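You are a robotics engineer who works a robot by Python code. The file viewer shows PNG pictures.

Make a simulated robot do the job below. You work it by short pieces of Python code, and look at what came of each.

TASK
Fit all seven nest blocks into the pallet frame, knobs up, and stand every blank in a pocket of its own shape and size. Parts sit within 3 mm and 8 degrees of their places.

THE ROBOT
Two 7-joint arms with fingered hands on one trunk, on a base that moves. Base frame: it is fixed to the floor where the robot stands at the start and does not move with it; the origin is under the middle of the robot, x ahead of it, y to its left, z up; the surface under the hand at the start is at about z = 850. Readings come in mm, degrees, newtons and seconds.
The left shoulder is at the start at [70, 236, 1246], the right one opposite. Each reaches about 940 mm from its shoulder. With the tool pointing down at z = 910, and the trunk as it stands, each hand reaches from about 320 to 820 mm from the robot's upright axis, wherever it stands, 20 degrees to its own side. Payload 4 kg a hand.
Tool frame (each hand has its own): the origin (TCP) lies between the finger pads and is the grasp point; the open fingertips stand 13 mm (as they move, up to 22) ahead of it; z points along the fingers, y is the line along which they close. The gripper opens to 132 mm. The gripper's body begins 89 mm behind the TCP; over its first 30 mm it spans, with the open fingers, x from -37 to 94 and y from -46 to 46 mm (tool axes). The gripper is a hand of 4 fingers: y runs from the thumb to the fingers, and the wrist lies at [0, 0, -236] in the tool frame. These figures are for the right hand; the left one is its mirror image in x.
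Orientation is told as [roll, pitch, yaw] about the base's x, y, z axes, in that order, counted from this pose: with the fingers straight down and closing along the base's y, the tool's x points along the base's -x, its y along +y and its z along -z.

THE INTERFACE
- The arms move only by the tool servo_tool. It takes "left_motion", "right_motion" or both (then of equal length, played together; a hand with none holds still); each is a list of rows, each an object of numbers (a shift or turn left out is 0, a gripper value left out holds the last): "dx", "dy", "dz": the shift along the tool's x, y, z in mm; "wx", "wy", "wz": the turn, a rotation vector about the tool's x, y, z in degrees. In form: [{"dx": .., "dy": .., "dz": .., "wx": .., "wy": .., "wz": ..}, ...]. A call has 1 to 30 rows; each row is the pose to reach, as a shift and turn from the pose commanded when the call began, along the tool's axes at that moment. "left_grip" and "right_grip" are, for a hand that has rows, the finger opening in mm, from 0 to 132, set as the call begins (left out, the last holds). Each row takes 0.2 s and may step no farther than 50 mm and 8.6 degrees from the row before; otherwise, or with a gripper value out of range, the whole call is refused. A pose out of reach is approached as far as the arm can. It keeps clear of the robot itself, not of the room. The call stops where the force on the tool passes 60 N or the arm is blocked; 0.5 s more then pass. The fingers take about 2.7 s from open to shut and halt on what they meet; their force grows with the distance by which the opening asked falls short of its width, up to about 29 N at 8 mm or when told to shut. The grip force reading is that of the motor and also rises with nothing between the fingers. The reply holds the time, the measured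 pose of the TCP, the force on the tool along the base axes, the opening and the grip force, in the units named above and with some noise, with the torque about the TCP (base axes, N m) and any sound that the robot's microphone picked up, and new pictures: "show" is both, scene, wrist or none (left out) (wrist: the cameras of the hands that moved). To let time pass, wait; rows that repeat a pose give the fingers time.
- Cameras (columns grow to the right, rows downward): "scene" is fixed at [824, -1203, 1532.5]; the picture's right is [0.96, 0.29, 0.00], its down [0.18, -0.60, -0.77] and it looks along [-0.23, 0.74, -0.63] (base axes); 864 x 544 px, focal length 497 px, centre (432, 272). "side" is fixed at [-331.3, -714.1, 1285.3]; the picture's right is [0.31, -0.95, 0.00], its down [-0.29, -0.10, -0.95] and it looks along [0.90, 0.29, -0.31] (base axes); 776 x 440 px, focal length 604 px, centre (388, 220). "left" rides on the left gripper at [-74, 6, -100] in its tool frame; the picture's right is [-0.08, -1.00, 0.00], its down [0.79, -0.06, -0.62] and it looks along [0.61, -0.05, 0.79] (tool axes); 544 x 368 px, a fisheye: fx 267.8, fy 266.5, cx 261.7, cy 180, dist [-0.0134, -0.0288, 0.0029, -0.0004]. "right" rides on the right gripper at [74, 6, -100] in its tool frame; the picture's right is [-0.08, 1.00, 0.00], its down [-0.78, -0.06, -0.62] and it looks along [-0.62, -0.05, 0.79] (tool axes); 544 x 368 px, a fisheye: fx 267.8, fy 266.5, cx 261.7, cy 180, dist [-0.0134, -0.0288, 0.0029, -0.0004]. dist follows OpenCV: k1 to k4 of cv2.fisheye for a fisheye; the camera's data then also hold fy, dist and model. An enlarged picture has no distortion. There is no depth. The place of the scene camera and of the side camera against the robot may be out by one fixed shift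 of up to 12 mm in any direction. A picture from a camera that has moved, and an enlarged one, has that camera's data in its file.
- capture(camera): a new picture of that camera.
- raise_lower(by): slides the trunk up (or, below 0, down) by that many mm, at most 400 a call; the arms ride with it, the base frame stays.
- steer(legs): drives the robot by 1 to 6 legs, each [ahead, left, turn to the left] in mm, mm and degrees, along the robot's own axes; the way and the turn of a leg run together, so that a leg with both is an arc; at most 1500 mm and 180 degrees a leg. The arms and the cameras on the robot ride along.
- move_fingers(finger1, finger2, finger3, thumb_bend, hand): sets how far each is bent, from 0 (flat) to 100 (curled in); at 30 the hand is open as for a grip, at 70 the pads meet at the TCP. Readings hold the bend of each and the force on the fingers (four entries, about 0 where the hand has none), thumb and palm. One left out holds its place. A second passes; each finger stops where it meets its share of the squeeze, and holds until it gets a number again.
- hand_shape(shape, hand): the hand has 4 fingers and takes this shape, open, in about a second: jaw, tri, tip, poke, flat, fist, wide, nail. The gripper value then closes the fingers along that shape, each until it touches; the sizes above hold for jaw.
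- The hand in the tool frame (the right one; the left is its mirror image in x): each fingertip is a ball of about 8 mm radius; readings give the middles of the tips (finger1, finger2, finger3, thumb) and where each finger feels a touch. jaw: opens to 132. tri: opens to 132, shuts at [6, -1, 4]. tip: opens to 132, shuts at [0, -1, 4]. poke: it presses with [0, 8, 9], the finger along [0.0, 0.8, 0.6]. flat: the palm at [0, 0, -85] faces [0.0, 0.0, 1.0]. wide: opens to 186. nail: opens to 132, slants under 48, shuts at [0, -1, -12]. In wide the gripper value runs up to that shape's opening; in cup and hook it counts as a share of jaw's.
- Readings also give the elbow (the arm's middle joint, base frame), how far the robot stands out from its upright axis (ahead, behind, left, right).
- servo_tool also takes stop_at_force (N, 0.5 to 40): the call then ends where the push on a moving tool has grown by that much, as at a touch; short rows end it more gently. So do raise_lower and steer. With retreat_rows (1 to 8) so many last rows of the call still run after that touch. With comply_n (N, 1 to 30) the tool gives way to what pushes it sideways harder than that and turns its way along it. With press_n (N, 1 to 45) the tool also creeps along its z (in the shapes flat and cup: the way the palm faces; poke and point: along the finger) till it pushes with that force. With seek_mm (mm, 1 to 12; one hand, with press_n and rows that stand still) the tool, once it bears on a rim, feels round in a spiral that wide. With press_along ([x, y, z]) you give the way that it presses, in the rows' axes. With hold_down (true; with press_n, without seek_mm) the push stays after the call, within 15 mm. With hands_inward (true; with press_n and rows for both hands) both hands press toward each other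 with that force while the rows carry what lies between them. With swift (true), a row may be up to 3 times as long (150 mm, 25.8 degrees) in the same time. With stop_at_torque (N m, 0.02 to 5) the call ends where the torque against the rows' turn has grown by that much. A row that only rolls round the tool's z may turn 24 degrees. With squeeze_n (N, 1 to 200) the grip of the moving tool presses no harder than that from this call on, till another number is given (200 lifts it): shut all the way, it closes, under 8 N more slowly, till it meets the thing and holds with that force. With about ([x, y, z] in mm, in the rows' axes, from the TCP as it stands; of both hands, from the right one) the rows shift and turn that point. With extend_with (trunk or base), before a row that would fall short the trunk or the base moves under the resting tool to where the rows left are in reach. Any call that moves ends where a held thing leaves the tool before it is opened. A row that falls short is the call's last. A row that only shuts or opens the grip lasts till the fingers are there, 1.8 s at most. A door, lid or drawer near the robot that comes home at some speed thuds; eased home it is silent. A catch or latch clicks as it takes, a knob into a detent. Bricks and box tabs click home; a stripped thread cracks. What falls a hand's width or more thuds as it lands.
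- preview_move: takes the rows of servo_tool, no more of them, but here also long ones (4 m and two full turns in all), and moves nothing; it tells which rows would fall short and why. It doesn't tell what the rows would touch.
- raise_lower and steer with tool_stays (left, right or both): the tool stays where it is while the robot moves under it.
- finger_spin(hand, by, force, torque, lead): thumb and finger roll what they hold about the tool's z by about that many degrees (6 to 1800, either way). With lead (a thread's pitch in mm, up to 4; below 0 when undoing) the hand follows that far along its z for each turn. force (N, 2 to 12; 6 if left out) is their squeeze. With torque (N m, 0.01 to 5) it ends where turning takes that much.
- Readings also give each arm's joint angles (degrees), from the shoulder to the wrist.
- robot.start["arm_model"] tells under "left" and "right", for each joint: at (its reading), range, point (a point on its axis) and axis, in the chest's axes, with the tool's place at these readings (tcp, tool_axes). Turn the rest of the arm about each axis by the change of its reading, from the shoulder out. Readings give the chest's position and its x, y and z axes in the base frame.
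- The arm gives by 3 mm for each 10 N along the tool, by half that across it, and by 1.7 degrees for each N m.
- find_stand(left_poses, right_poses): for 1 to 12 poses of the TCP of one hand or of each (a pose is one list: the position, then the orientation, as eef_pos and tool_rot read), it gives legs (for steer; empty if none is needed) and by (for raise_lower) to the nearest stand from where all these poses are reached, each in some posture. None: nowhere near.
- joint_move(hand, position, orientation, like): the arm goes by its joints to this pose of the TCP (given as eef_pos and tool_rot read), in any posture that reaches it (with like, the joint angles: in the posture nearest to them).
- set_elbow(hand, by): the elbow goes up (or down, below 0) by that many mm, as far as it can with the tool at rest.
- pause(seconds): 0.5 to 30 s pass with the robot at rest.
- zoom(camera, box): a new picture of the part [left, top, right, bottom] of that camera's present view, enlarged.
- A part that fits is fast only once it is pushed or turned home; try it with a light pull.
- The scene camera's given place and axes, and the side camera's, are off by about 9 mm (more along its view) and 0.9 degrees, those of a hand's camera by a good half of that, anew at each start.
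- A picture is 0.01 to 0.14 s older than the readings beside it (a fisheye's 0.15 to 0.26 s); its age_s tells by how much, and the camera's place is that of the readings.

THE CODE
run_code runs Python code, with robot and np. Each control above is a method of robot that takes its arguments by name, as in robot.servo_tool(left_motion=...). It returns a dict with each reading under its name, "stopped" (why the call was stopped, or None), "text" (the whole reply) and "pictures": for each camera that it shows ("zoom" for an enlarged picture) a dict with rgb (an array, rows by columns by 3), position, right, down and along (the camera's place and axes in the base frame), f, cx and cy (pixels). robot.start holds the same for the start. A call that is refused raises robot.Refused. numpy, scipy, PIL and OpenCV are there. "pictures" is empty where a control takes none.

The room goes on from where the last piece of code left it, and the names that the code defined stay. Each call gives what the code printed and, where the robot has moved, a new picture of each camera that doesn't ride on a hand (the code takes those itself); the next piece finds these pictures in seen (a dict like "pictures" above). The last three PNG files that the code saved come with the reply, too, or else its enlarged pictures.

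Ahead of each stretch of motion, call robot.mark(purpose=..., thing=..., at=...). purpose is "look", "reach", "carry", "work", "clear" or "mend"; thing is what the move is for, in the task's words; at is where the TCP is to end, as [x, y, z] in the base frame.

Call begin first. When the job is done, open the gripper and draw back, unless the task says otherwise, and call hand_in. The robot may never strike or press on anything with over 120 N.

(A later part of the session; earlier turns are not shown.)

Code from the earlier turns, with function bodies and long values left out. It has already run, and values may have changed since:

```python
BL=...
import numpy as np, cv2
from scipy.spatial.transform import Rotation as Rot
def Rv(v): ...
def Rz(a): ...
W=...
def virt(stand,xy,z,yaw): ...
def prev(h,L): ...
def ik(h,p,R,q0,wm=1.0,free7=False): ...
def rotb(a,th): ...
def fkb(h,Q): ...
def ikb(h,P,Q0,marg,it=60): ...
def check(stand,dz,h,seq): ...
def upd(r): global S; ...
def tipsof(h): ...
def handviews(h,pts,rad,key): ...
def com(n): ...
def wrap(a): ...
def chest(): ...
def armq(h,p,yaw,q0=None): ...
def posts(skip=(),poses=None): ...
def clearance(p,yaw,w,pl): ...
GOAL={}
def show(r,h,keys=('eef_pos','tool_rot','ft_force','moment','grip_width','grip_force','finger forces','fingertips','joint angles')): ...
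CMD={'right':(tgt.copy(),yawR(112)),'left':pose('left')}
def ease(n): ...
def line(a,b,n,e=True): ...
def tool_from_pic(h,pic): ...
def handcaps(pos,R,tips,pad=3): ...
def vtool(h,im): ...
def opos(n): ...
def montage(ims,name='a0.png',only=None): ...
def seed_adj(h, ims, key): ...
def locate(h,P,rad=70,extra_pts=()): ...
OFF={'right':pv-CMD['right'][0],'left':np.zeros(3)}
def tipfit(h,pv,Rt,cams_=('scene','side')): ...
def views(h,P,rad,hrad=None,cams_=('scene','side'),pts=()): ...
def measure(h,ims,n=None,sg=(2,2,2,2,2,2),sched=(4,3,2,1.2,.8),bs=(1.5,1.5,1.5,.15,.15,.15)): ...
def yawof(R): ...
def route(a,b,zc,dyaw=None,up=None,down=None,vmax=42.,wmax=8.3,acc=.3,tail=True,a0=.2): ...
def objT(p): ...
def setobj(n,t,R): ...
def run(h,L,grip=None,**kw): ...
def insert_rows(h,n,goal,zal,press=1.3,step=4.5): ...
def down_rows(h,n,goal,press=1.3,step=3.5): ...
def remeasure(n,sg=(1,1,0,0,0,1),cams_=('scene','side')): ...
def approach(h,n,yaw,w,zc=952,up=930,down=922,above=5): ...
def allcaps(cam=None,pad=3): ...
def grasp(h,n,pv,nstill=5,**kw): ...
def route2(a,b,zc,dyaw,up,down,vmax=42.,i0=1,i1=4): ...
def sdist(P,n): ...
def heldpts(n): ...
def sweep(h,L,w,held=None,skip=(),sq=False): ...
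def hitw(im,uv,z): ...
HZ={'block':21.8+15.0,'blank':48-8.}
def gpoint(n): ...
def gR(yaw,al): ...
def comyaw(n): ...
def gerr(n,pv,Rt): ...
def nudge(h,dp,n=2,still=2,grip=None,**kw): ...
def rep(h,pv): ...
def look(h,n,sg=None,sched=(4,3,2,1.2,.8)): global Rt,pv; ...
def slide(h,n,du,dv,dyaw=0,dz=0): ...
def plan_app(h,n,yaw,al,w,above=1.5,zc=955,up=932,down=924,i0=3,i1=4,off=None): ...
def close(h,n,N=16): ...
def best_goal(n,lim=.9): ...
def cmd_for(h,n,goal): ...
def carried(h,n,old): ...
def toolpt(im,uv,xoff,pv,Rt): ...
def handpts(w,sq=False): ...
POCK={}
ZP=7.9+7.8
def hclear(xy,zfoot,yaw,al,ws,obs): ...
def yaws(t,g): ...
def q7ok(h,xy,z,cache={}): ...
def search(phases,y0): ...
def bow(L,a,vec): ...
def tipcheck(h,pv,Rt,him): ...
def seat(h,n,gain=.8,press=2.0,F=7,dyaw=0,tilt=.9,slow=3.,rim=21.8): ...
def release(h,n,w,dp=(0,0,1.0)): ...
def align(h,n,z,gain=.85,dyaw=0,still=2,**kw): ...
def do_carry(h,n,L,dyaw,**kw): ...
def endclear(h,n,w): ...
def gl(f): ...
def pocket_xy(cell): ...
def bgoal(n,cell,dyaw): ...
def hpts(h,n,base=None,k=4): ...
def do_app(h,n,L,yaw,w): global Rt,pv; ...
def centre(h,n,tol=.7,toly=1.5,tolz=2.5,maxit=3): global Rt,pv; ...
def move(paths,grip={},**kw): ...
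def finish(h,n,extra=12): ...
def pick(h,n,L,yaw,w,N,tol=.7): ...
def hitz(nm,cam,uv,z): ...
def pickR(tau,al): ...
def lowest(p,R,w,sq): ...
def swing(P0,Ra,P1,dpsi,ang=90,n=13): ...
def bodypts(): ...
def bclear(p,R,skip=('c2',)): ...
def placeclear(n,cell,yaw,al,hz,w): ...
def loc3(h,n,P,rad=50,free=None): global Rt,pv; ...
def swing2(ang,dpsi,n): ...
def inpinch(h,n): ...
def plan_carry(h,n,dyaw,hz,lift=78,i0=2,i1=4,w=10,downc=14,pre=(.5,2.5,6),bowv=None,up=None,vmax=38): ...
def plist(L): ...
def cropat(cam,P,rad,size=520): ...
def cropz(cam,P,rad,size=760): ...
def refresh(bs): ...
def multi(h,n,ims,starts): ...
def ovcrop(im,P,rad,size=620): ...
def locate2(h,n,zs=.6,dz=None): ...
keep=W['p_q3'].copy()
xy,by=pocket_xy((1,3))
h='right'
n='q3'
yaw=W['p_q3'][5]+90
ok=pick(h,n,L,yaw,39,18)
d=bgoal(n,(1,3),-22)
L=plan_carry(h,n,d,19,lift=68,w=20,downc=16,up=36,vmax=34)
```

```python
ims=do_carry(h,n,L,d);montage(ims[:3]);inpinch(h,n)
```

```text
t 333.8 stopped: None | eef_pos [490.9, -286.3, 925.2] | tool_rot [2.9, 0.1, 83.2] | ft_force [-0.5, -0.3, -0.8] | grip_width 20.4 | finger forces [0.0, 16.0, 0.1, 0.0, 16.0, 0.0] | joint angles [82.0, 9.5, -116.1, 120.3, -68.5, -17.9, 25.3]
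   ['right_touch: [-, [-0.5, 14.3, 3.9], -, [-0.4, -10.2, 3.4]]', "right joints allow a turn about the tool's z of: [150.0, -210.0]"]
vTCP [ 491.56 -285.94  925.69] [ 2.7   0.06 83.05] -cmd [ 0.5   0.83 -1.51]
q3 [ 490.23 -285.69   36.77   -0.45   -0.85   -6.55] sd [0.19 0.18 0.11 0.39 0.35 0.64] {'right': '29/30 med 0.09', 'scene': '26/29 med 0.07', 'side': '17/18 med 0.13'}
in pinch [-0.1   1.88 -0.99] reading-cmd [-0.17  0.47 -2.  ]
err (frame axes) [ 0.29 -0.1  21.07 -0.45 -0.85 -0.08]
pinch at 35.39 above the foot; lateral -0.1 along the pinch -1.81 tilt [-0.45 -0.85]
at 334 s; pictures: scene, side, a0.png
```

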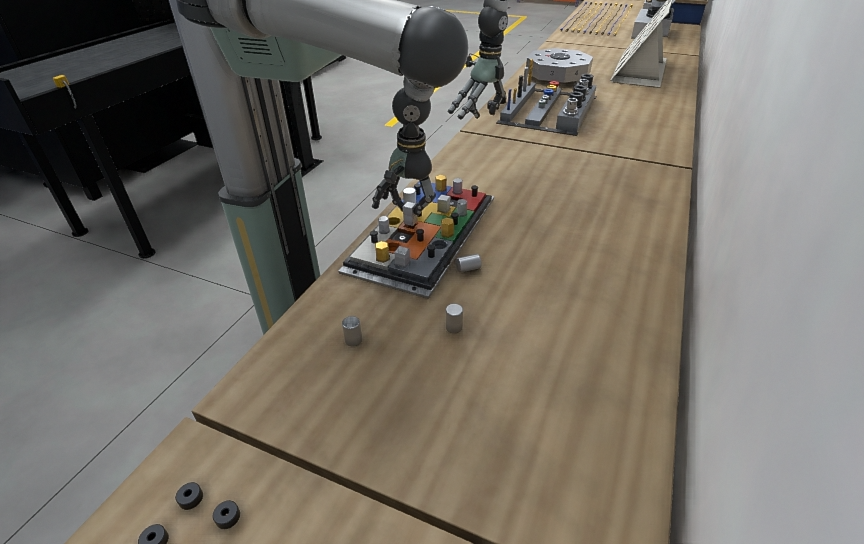

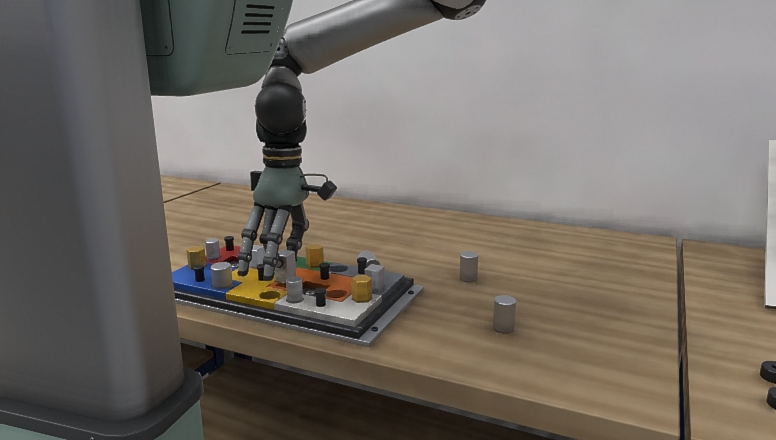

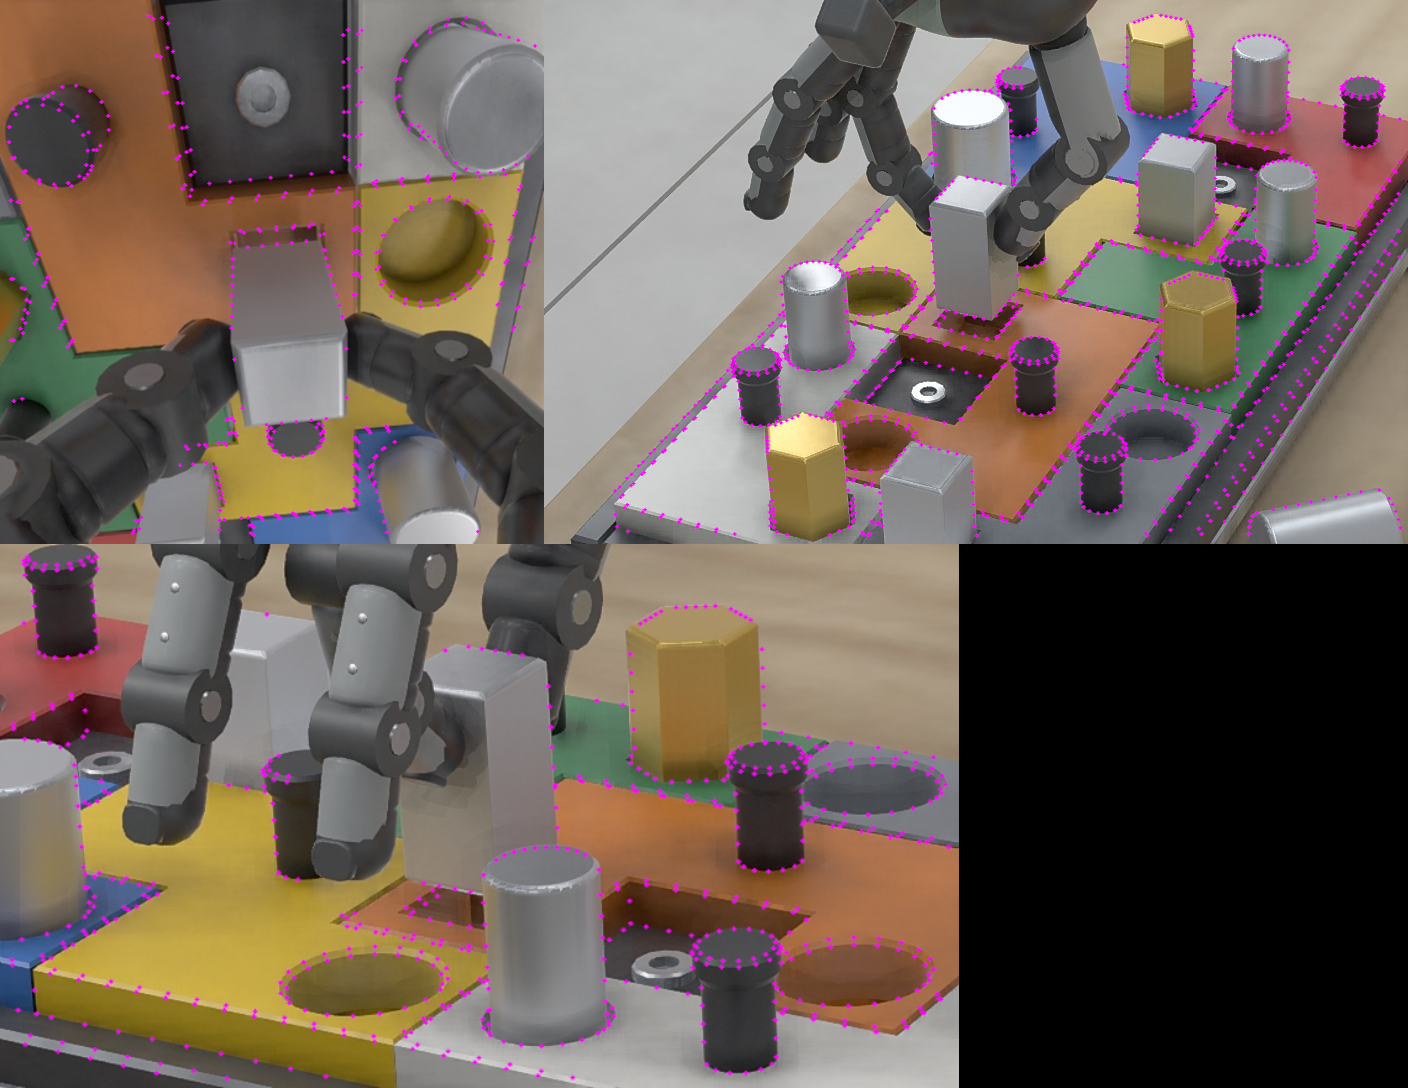

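```python
ims=seat(h,n,gain=.8,tilt=.3,slow=3.2,F=7,rim=14,press=1.4);montage(ims[:3])
```

```text
t 336.4 stopped: None | ft_force [1.6, -0.7, 5.3] | moment [-0.03, 0.03, 0.02] | finger forces [0.1, 17.0, 0.0, 0.1, 17.6, 0.0]
   ['right_touch: [-, [0.0, 12.9, 4.7], -, [-1.2, -9.6, 4.1]]', "right joints allow a turn about the tool's z of: [150.0, -200.0]"]
vTCP [ 491.97 -285.19  904.21] [ 3.06 -0.39 83.11] -cmd [ 0.95  1.56 -0.5 ]
q3 [ 490.4  -285.3    16.19   -0.38   -0.27   -7.09] sd [0.36 0.59 0.15 0.99 0.54 0.86] {'right': '20/20 med 0.09', 'scene': '12/13 med 0.08', 'side': '10/10 med 0.03'}
in pinch [ 0.29  1.72 -1.88] reading-cmd [0.58 2.05 0.49]
err (frame axes) [ 0.43  0.3   0.49 -0.38 -0.27 -0.62]
at 336 s; pictures: scene, side, a0.png
```

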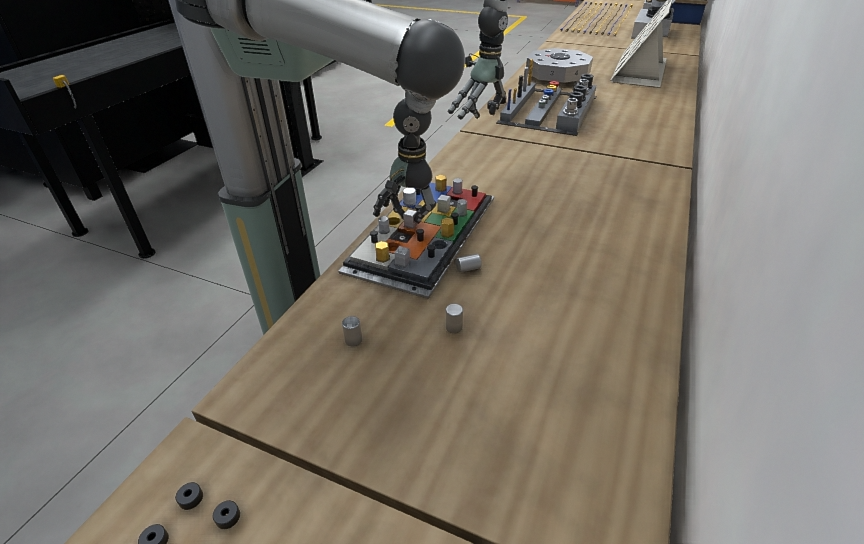

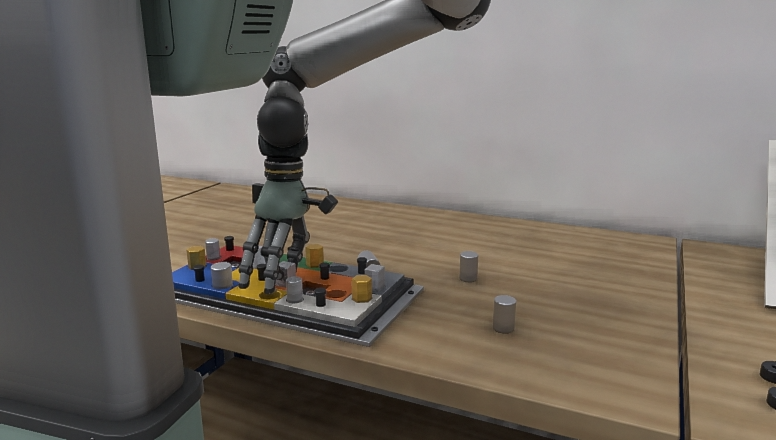

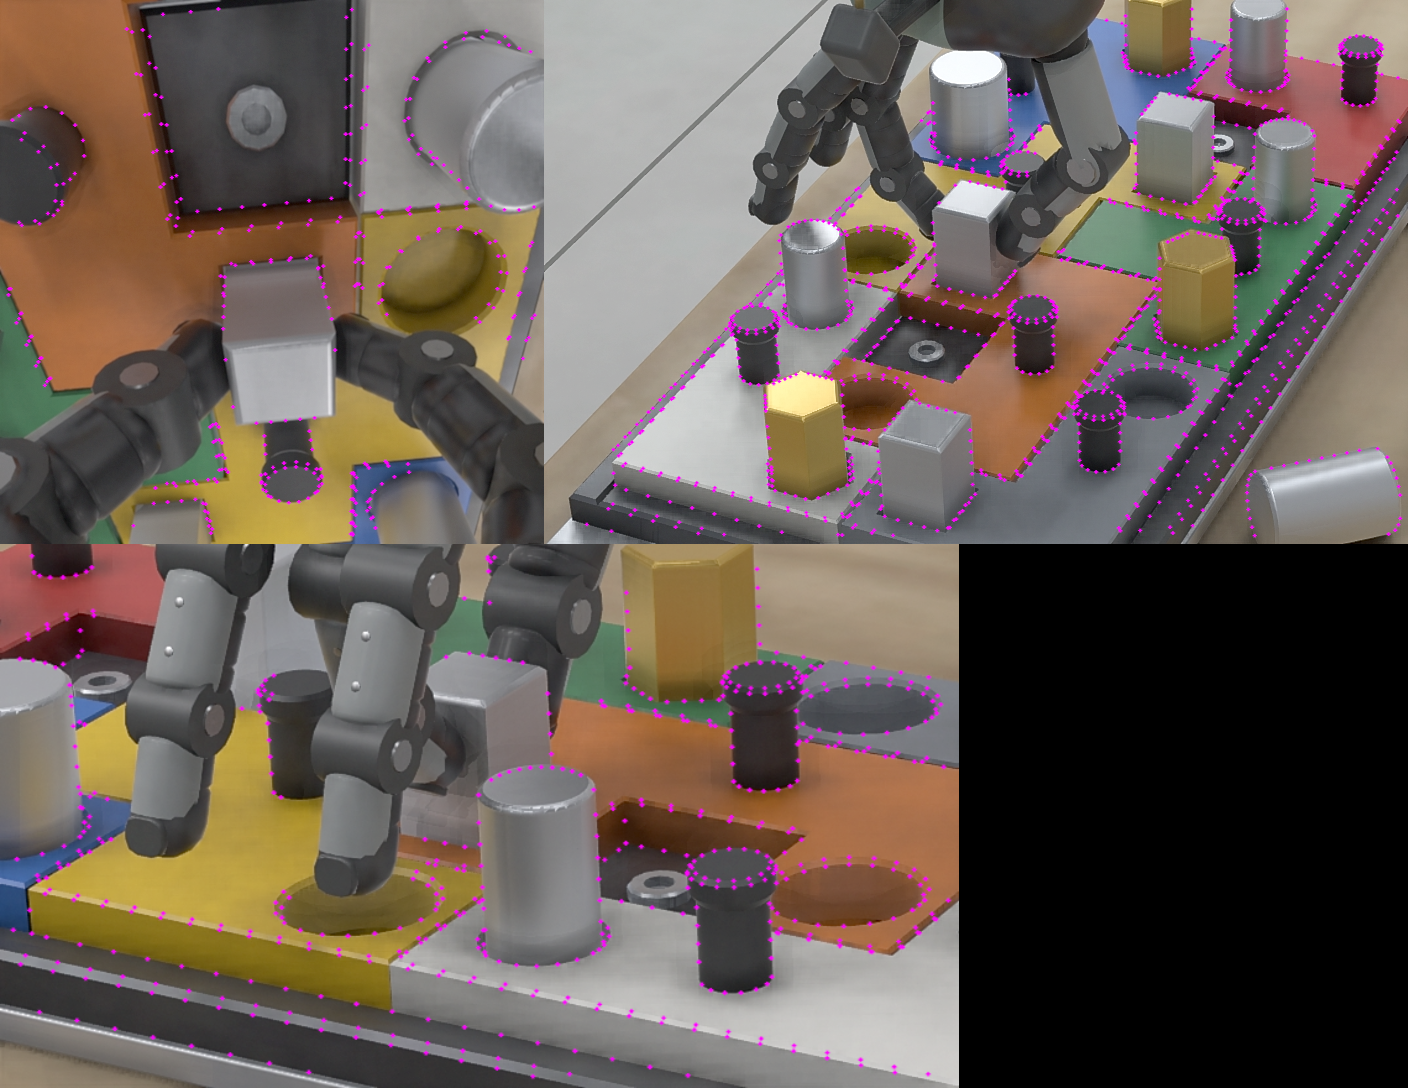

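```python
finish(h,n,11)
n='c5';yaw=120
L=plan_app(h,n,yaw,3,46,zc=955,up=940,down=922,i0=3,i1=4,above=1.0)
plist(L)
L2=bow(L,CMD[h],(30,0));print(sweep(h,L2,46),prev(h,L2));print(prev(h,L))
print(sweep(h,L[:4],46),sweep(h,L[:4],35))
```

```text
t 337.7 stopped: None | ft_force [-0.8, -0.2, 0.0] | grip_width 37.1 | finger forces [0.0, 0.0, 0.1, 0.1, 0.1, 0.0]
   ["right joints allow a turn about the tool's z of: [150.0, -200.0]"]
rows 17 turn 37 [(6.9, 'c5', 'hand', 13), (10.7, 'q3', 'hand', 0), (11.7, 'orange', 'hand', 0), (14.0, 'yellow', 'hand', 0)] every row is in reach
(491,-287,913|83) (491,-287,932|83) (491,-302,952|83) (492,-341,955|85) (493,-380,955|88) (494,-418,955|92) (494,-457,955|97) (495,-496,955|102) (496,-535,955|106) (497,-574,955|111) (497,-613,951|115) (498,-637,931|119) (498,-639,910|120) (498,-639,898|120) (498,-639,893|120) (498,-639,892|120) (498,-639,892|120)
[(6.9, 'c5', 'hand', 13), (10.7, 'q3', 'hand', 0), (11.7, 'orange', 'hand', 0), (14.0, 'yellow', 'hand', 0)] every row is in reach
right fingertips at the last pose, as now bent (base frame): [[426.0, -706.0, 902.0], [473.0, -652.0, 888.0], [403.0, -666.0, 902.0], [519.0, -626.0, 887.0]]
every row is in reach
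right fingertips at the last pose, as now bent (base frame): [[426.0, -706.0, 902.0], [473.0, -652.0, 888.0], [403.0, -666.0, 902.0], [519.0, -626.0, 887.0]]
[(10.7, 'q3', 'hand', 0), (11.7, 'orange', 'hand', 0), (14.0, 'yellow', 'hand', 0), (17.6, 'h3', 'hand', 0)] [(4.8, 'q3', 'hand', 0), (12.0, 'orange', 'hand', 0), (13.7, 'yellow', 'hand', 0), (21.5, 'h3', 'hand', 0)]
at 338 s; pictures: scene, side
```

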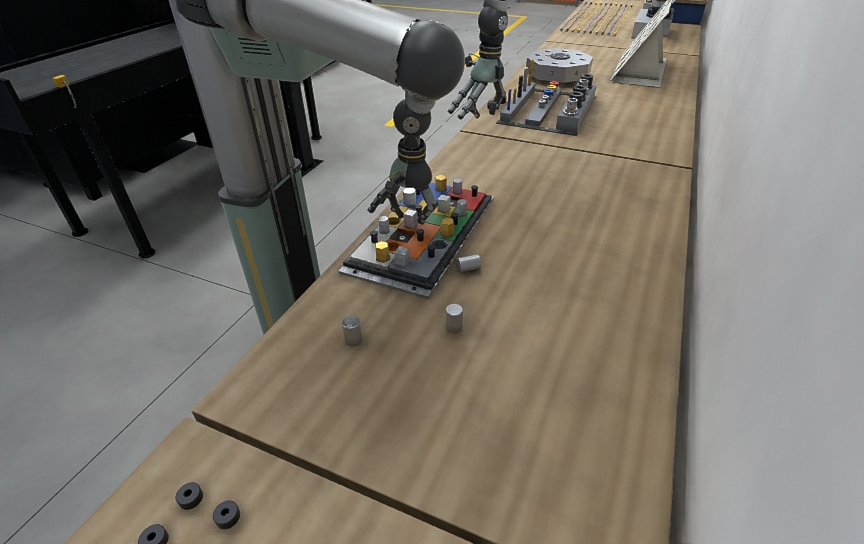

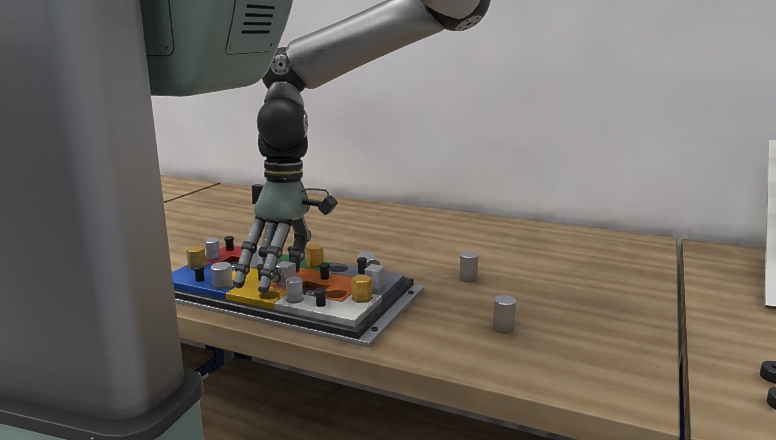

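```python
ims=do_app(h,n,L2,yaw,46);montage(ims[:3]);inpinch(h,n)
```

```text
t 341.3 stopped: None | eef_pos [497.2, -637.6, 891.5] | ft_force [0.0, 0.5, -1.2] | grip_width 46.4 | joint angles [79.8, 75.3, -122.7, 122.8, -56.5, -23.3, -78.6]
   ["right joints allow a turn about the tool's z of: [250.0, -90.0]"]
vTCP [ 498.45 -637.01  890.23] [  2.86  -0.17 119.95] -cmd [ 0.52  1.61 -1.96] -reading [ 1.25  0.59 -1.27] sd [0.11 0.13 0.21] ['q2', 'c6', 'white', 'orange'] {'right': '360/560 med 0.15'}
in pinch [0.68 0.06 0.24]
pinch at 36.74 above the foot; lateral 0.68 along the pinch -0.07 tilt [0. 0.]
at 341 s; pictures: scene, side, a0.png
```

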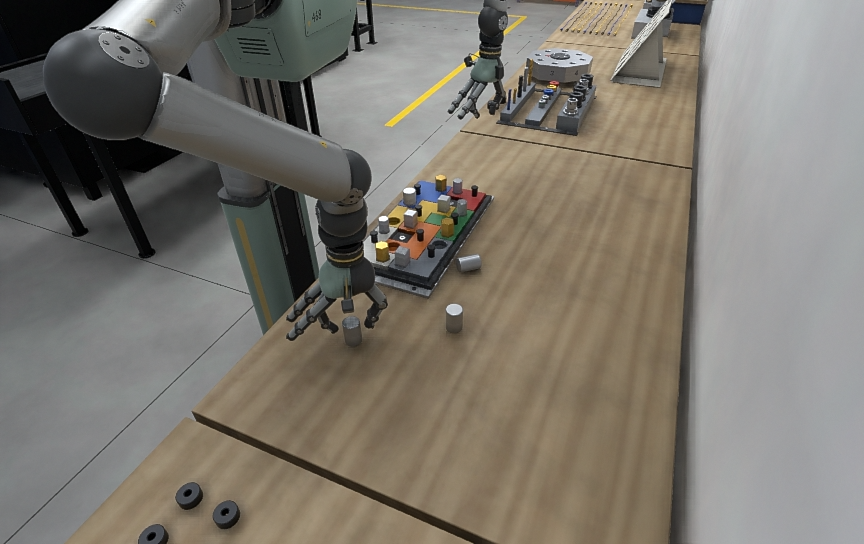

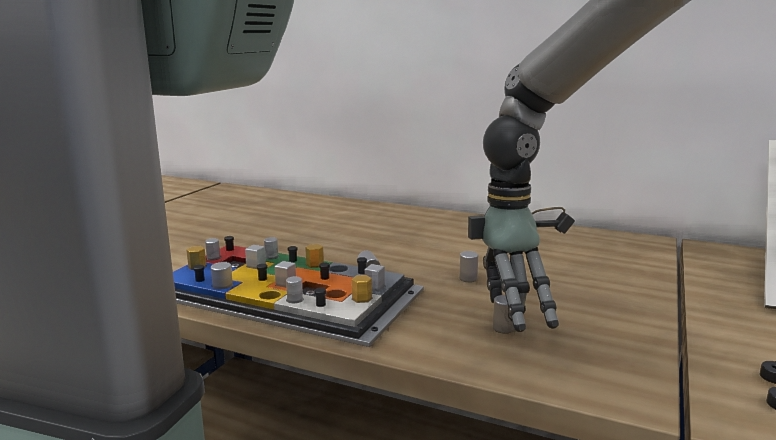

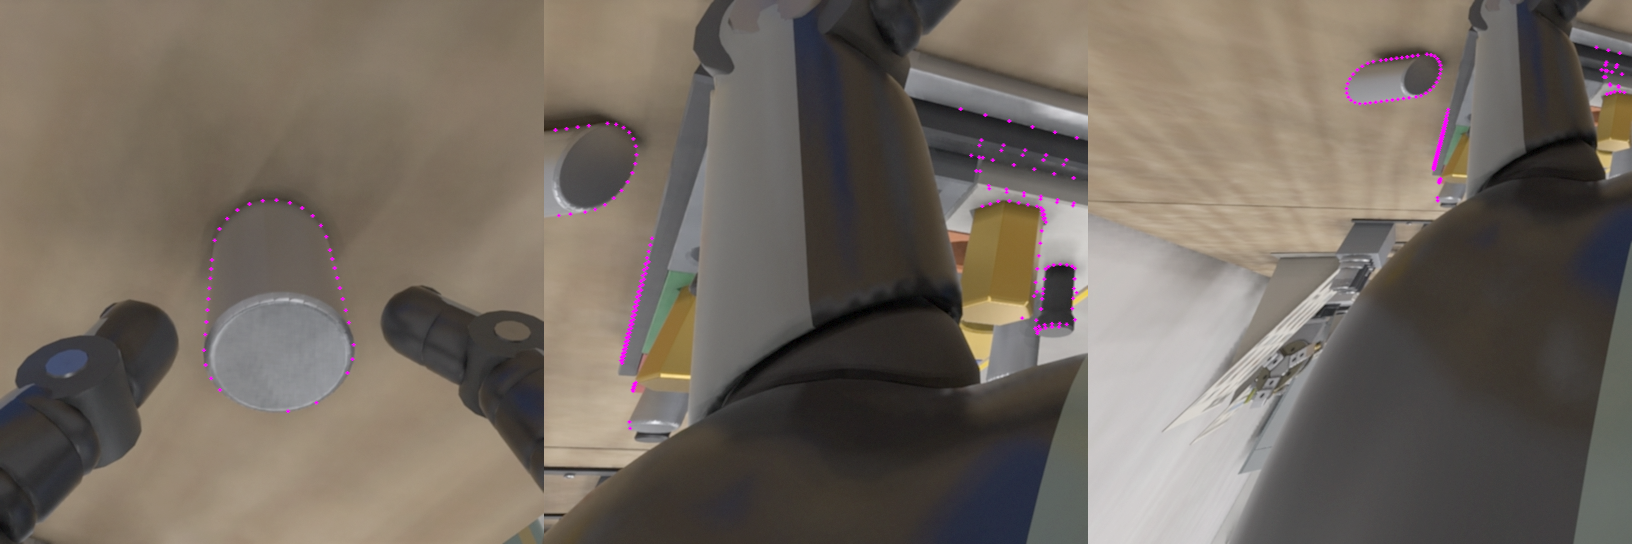

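```python
HZ['blank']=35.5
ok=centre(h,n,tol=.45,maxit=2);print(ok)
if ok:
    ims=close(h,n,20);montage(ims[:3]);inpinch(h,n)
```

```text
vTCP [ 498.9  -637.5   889.28] [  2.87  -0.16 119.95] -cmd [ 0.75  1.63 -1.93] -reading [ 0.9   0.4  -1.32] sd [0.12 0.14 0.21] ['q2', 'c6', 'white', 'orange'] {'right': '331/503 med 0.16'}
in pinch [0.04 0.2  0.29]
True
t 344.0 stopped: None | ft_force [0.2, -0.9, 0.5] | grip_width 27.4 | grip_force 20.6 | finger forces [0.1, 18.3, 0.0, 0.0, 17.6, 0.0] | fingertips [[23.1, 95.1, -6.2], [0.0, 21.2, 4.6], [-23.5, 94.1, -4.6], [0.2, -21.3, 2.3]]
   ['right_touch: [-, [-0.6, 16.3, 5.2], -, [0.1, -14.8, 2.5]]', "right joints allow a turn about the tool's z of: [250.0, -90.0]"]
vTCP [ 499.2  -637.31  889.68] [  2.69  -0.25 119.85] -cmd [ 1.05  1.82 -1.53]
c5 [ 498.25 -637.      0.37    0.19    0.77    0.9 ] sd [0.22 0.25 0.14 0.52 0.55 0.  ] {'right': '23/25 med 0.10', 'scene': '16/21 med 0.06', 'side': '19/21 med 0.16'}
in pinch [-0.18  0.21  0.33] reading-cmd [-0.25  1.22 -1.91]
err (frame axes) [  47.97 -256.23  -15.33    0.19    0.77  -45.  ]
pinch at 35.82 above the foot; lateral -0.18 along the pinch -0.22 tilt [0.19 0.77]
at 344 s; pictures: scene, side, a0.png
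```

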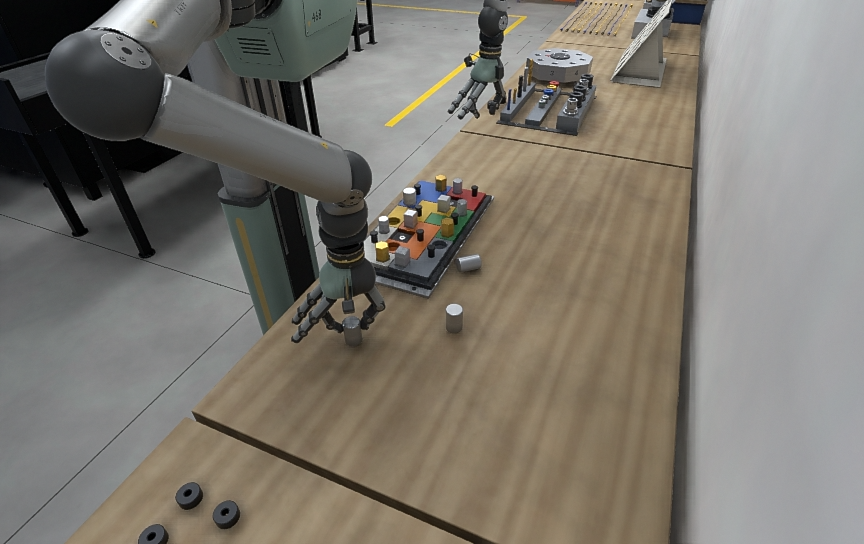

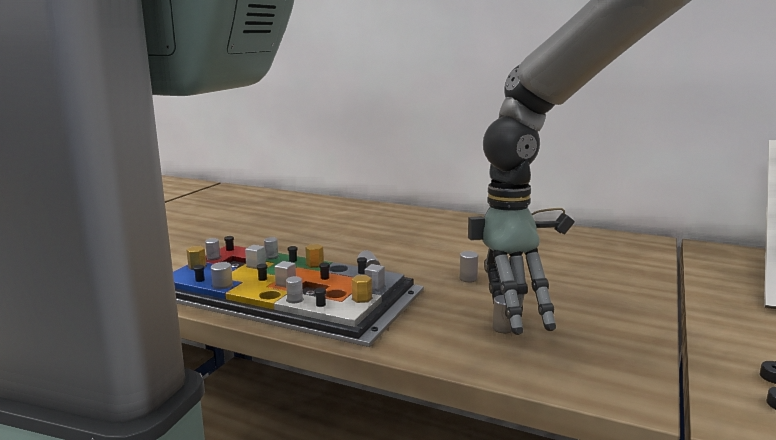

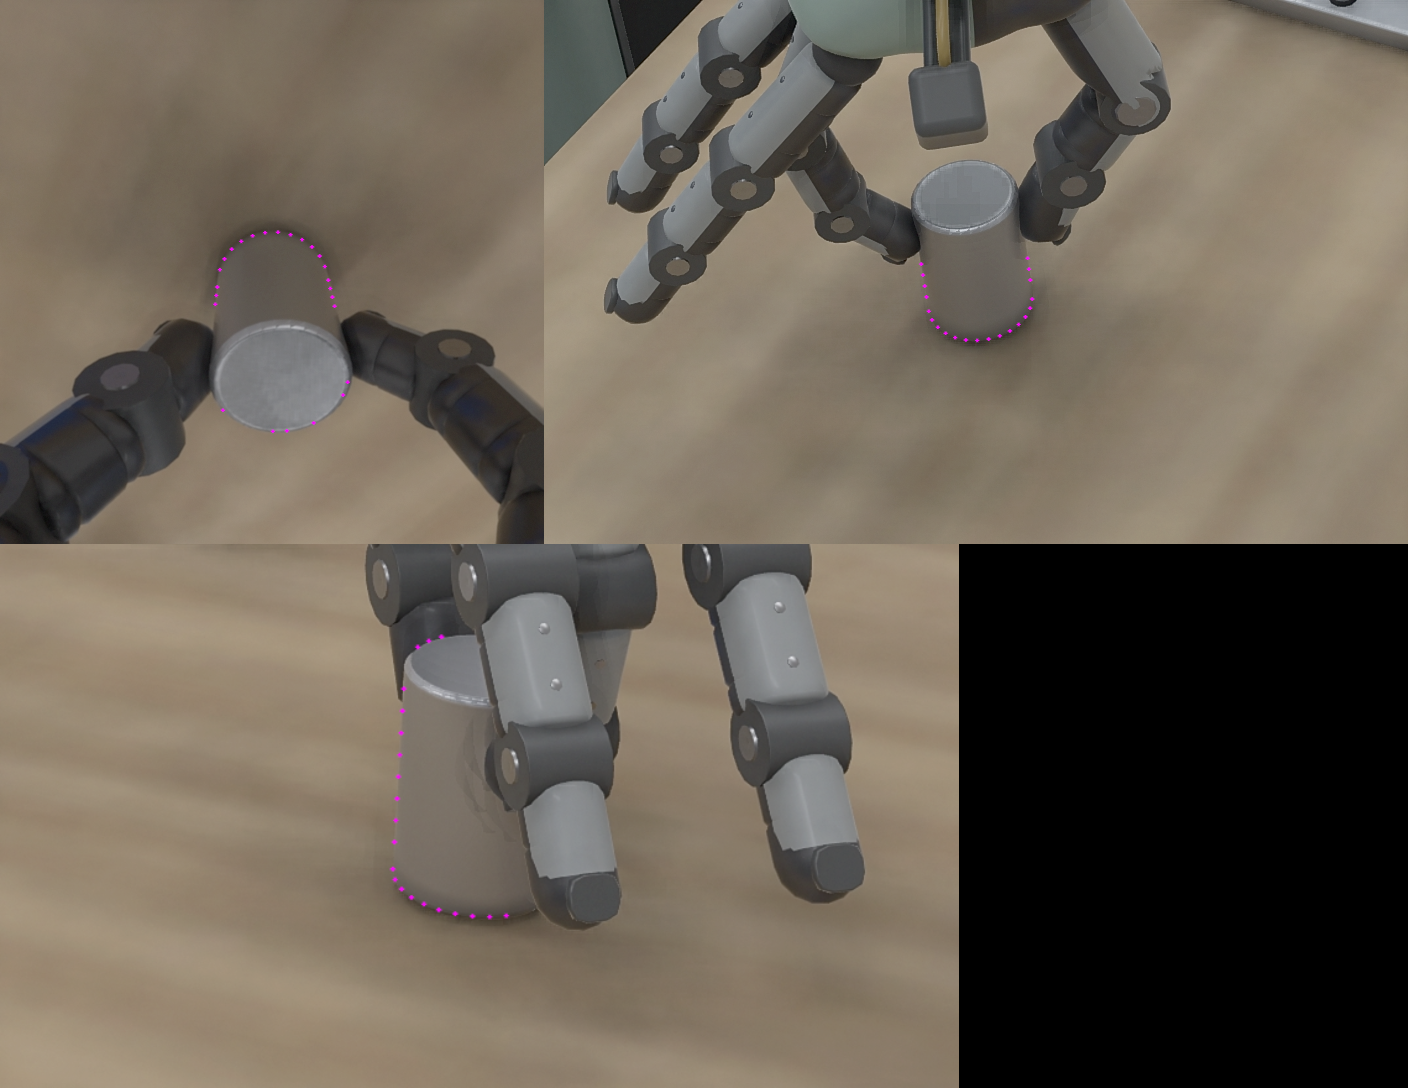

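```python
def chaikin(P,cuts):
    """polyline with each inner corner rounded by a quadratic curve that begins cuts[i] mm before it"""
    P=[np.array(p,float) for p in P];o=[P[0]];t=np.linspace(0,1,30)[:,None]
    for i in range(1,len(P)-1):
        a,b=P[i-1]-P[i],P[i+1]-P[i];ca,cb=cuts[i-1] if np.ndim(cuts[i-1]) else (cuts[i-1],)*2
        A=P[i]+a/np.linalg.norm(a)*ca;B=P[i]+b/np.linalg.norm(b)*cb
        o+=list((1-t)**2*A+2*t*(1-t)*P[i]+t*t*B)
    return np.array(o+[P[-1]])
def timed(Q,vmax,head=(.6,1.8,3.5,6,9,13,17,21,25,29),tail=(.7,3,7,12,17,22,27)):
    s=np.r_[0,np.cumsum(np.linalg.norm(np.diff(Q,axis=0),axis=1))]
    for n in range(3,80):
        v=np.array([min(vmax,head[i] if i<len(head) else vmax,tail[n-1-i] if n-1-i<len(tail) else vmax) for i in range(n)])
        if v.sum()>=s[-1]:break
    u=np.cumsum(v)*s[-1]/v.sum();return np.c_[[np.interp(u,s,Q[:,k]) for k in range(3)]].T
def withturn(Ps,Ra,Rb,dyaw,i0,i1):
    d=wrap(yawof(Rb)-yawof(Ra));d+=360*round((dyaw-d)/360);tv=Rot.from_matrix(Rb@(Rz(d)@Ra).T).as_rotvec(degrees=True)
    m=len(Ps)-i0-i1;w=np.ones(m);w[0]=w[-1]=.5;f=np.r_[np.zeros(i0),np.cumsum(w)/w.sum(),np.ones(i1)]
    L=[(p,Rv(tv*ff)@Rz(d*ff)@Ra) for p,ff in zip(Ps,f)];return L+[L[-1]]
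W['p_'+n][2:5]=0
d=bgoal(n,(1,1),1.5);print(d,GOAL[n])
a=CMD[h];b=cmd_for(h,n,GOAL[n]+[0,0,19,0,0,0]);z=a[0][2]
Q=chaikin([a[0],a[0]+[0,0,7],[a[0][0]+16,a[0][1]+62,z+9],[b[0][0]+16,-478,z+74],[b[0][0],b[0][1],z+74],b[0]],[(3,8),25,25,(14,16)])
L=withturn(timed(Q,26),a[1],b[1],d,4,5);plist(L);print(len(L),sweep(h,L,28,n,sq=True),prev(h,L).split('\n')[0]);endclear(h,n,(28,43))
```

```text
1.5 [ 479.58 -376.97   15.7     0.      0.      2.4 ]
(498,-639,892|120) (498,-639,893|120) (498,-639,897|120) (500,-633,898|120) (502,-625,899|120) (505,-613,899|120) (509,-598,900|120) (512,-579,903|120) (510,-558,913|121) (507,-538,926|121) (503,-517,939|121) (499,-497,953|121) (495,-475,962|121) (491,-451,965|121) (487,-427,965|121) (483,-403,965|121) (480,-383,962|121) (479,-379,947|121) (479,-379,936|121) (479,-379,929|121) (479,-379,927|121) (479,-379,926|121) (479,-379,926|121)
23 [(5.0, 'orange', 'held', 21), (8.7, 'white', 'held', 21), (10.2, 'h1', 'held', 16), (11.2, 'q2', 'held', 14)] every row is in reach
clearance at the end [[(9.7, 'h1'), (10.3, 'orange')], [(8.9, 'orange'), (11.4, 'white')]]
at 344 s; pictures: scene, side
```

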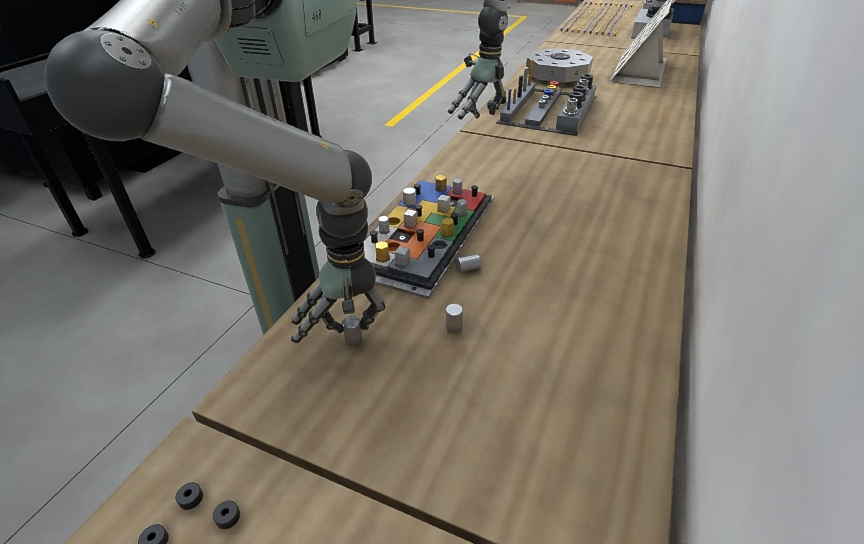

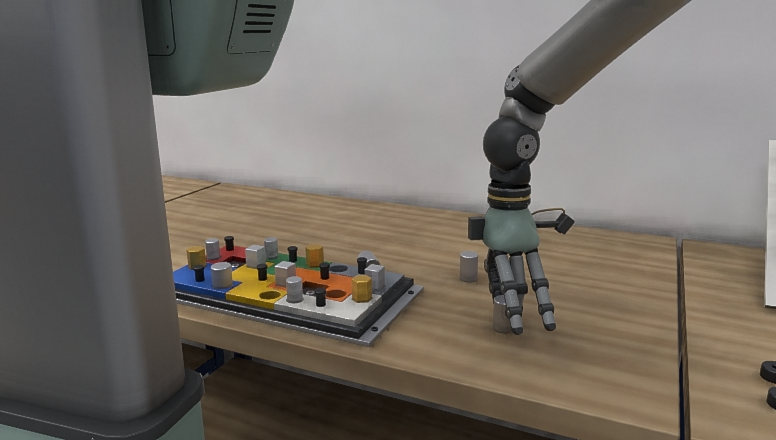

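```python
Q=chaikin([a[0],a[0]+[0,0,9],[a[0][0]+16,a[0][1]+62,z+12],[b[0][0]+16,-478,z+74],[b[0][0],b[0][1],z+74],b[0]],[(4,8),25,25,(14,16)])
L=withturn(timed(Q,26,tail=(.7,3,7,11,13,16,20,24)),a[1],b[1],d,4,5);plist(L);print(len(L),sweep(h,L,28,n,sq=True))
ims=do_carry(h,n,L,d);montage(ims[:3]);inpinch(h,n)
```

```text
(498,-639,892|120) (498,-639,894|120) (498,-639,897|120) (499,-634,900|120) (502,-626,901|120) (505,-613,901|120) (509,-597,902|120) (512,-577,907|120) (510,-554,917|121) (506,-533,931|121) (502,-511,945|121) (498,-489,957|121) (493,-465,965|121) (489,-439,965|121) (485,-415,965|121) (482,-396,965|121) (480,-382,960|121) (479,-379,948|121) (479,-379,937|121) (479,-379,930|121) (479,-379,927|121) (479,-379,926|121) (479,-379,926|121)
23 [(5.0, 'orange', 'held', 21), (8.7, 'white', 'held', 21), (10.8, 'h1', 'held', 16), (11.0, 'q2', 'held', 13)]
t 349.8 stopped: None | eef_pos [480.8, -378.3, 924.1] | tool_rot [3.2, -0.1, 121.4] | ft_force [0.4, -0.1, -2.9] | grip_width 27.3 | finger forces [0.0, 17.8, 0.0, 0.0, 17.8, 0.1] | joint angles [83.4, 23.0, -121.4, 130.0, -67.6, -23.2, -17.8]
   ['right_touch: [-, [-0.2, 15.8, 4.1], -, [0.0, -15.6, 3.4]]', "right joints allow a turn about the tool's z of: [190.0, -160.0]"]
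vTCP [ 480.47 -376.91  922.92] [  2.83  -0.17 121.42] -cmd [ 0.98  2.16 -2.99]
c5 [ 479.78 -377.37   34.08    1.13   -0.07    2.4 ] sd [0.17 0.19 0.17 0.64 0.46 0.  ] {'right': '21/23 med 0.12', 'scene': '23/26 med 0.14', 'side': '7/13 med 0.13'}
in pinch [ 0.82  1.13 -0.1 ] reading-cmd [ 1.3   0.77 -1.81]
err (frame axes) [ 0.24 -0.38 18.38  1.13 -0.07  0.  ]
pinch at 35.32 above the foot; lateral 0.82 along the pinch -1.12 tilt [ 1.13 -0.07]
at 350 s; pictures: scene, side, a0.png
```

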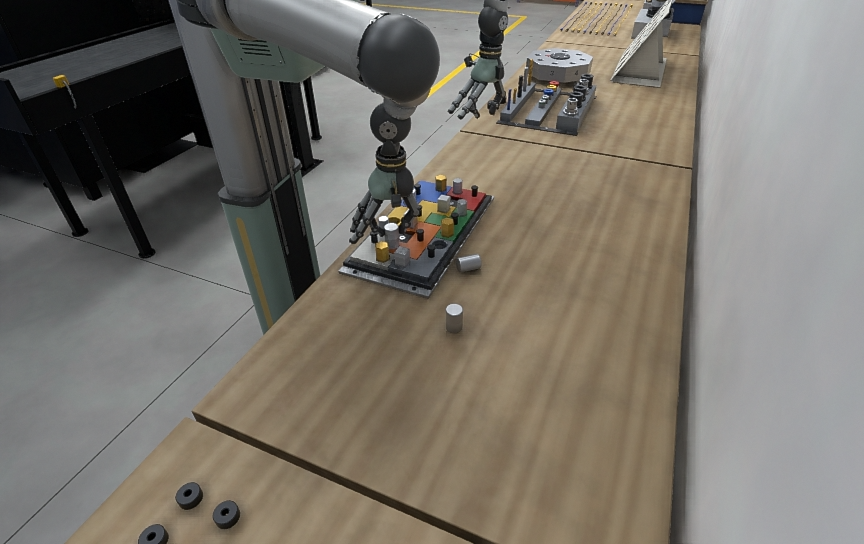

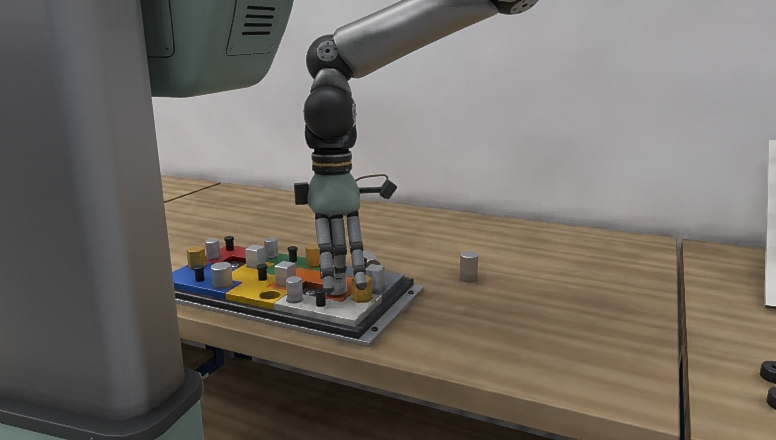

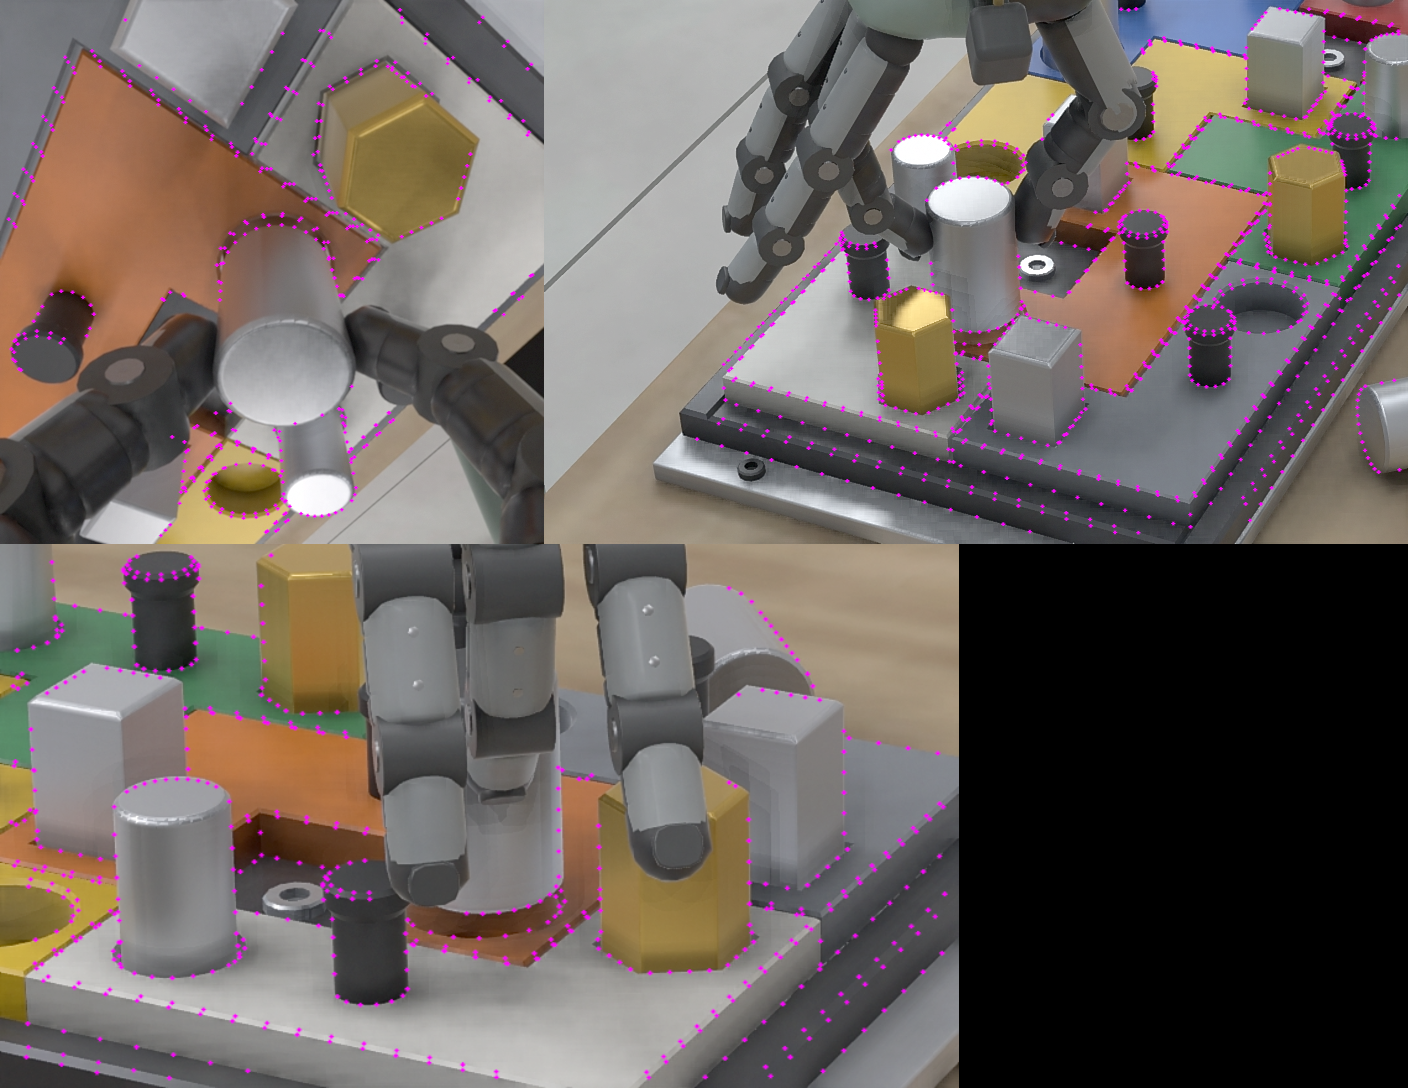

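```python
ims=seat(h,n,gain=.8,tilt=0,slow=3.2,F=7,rim=14,press=1.0);montage(ims[:3]);inpinch(h,n)
```

```text
t 352.1 stopped: None | ft_force [2.8, 0.2, 0.3] | moment [0.02, -0.04, -0.02] | finger forces [0.1, 17.8, 0.0, 0.0, 19.8, 0.0]
   ['right_touch: [-, [-0.5, 16.1, 3.7], -, [-0.2, -14.2, 3.1]]', "right joints allow a turn about the tool's z of: [190.0, -160.0]"]
vTCP [ 479.27 -376.71  904.73] [  2.88   0.01 121.51] -cmd [-0.07  2.04 -1.8 ]
c5 [ 478.65 -376.99   15.61   -0.13    0.28    2.4 ] sd [0.69 0.85 0.53 1.36 1.13 0.  ] {'right': '7/8 med 0.12', 'scene': '12/12 med 0.12'}
in pinch [0.13 0.37 0.14] reading-cmd [-0.34  0.15 -0.23]
err (frame axes) [-0.93 -0.12 -0.09 -0.13  0.28  0.  ]
pinch at 35.62 above the foot; lateral 0.13 along the pinch -0.37 tilt [-0.13  0.28]
at 352 s; pictures: scene, side, a0.png
```

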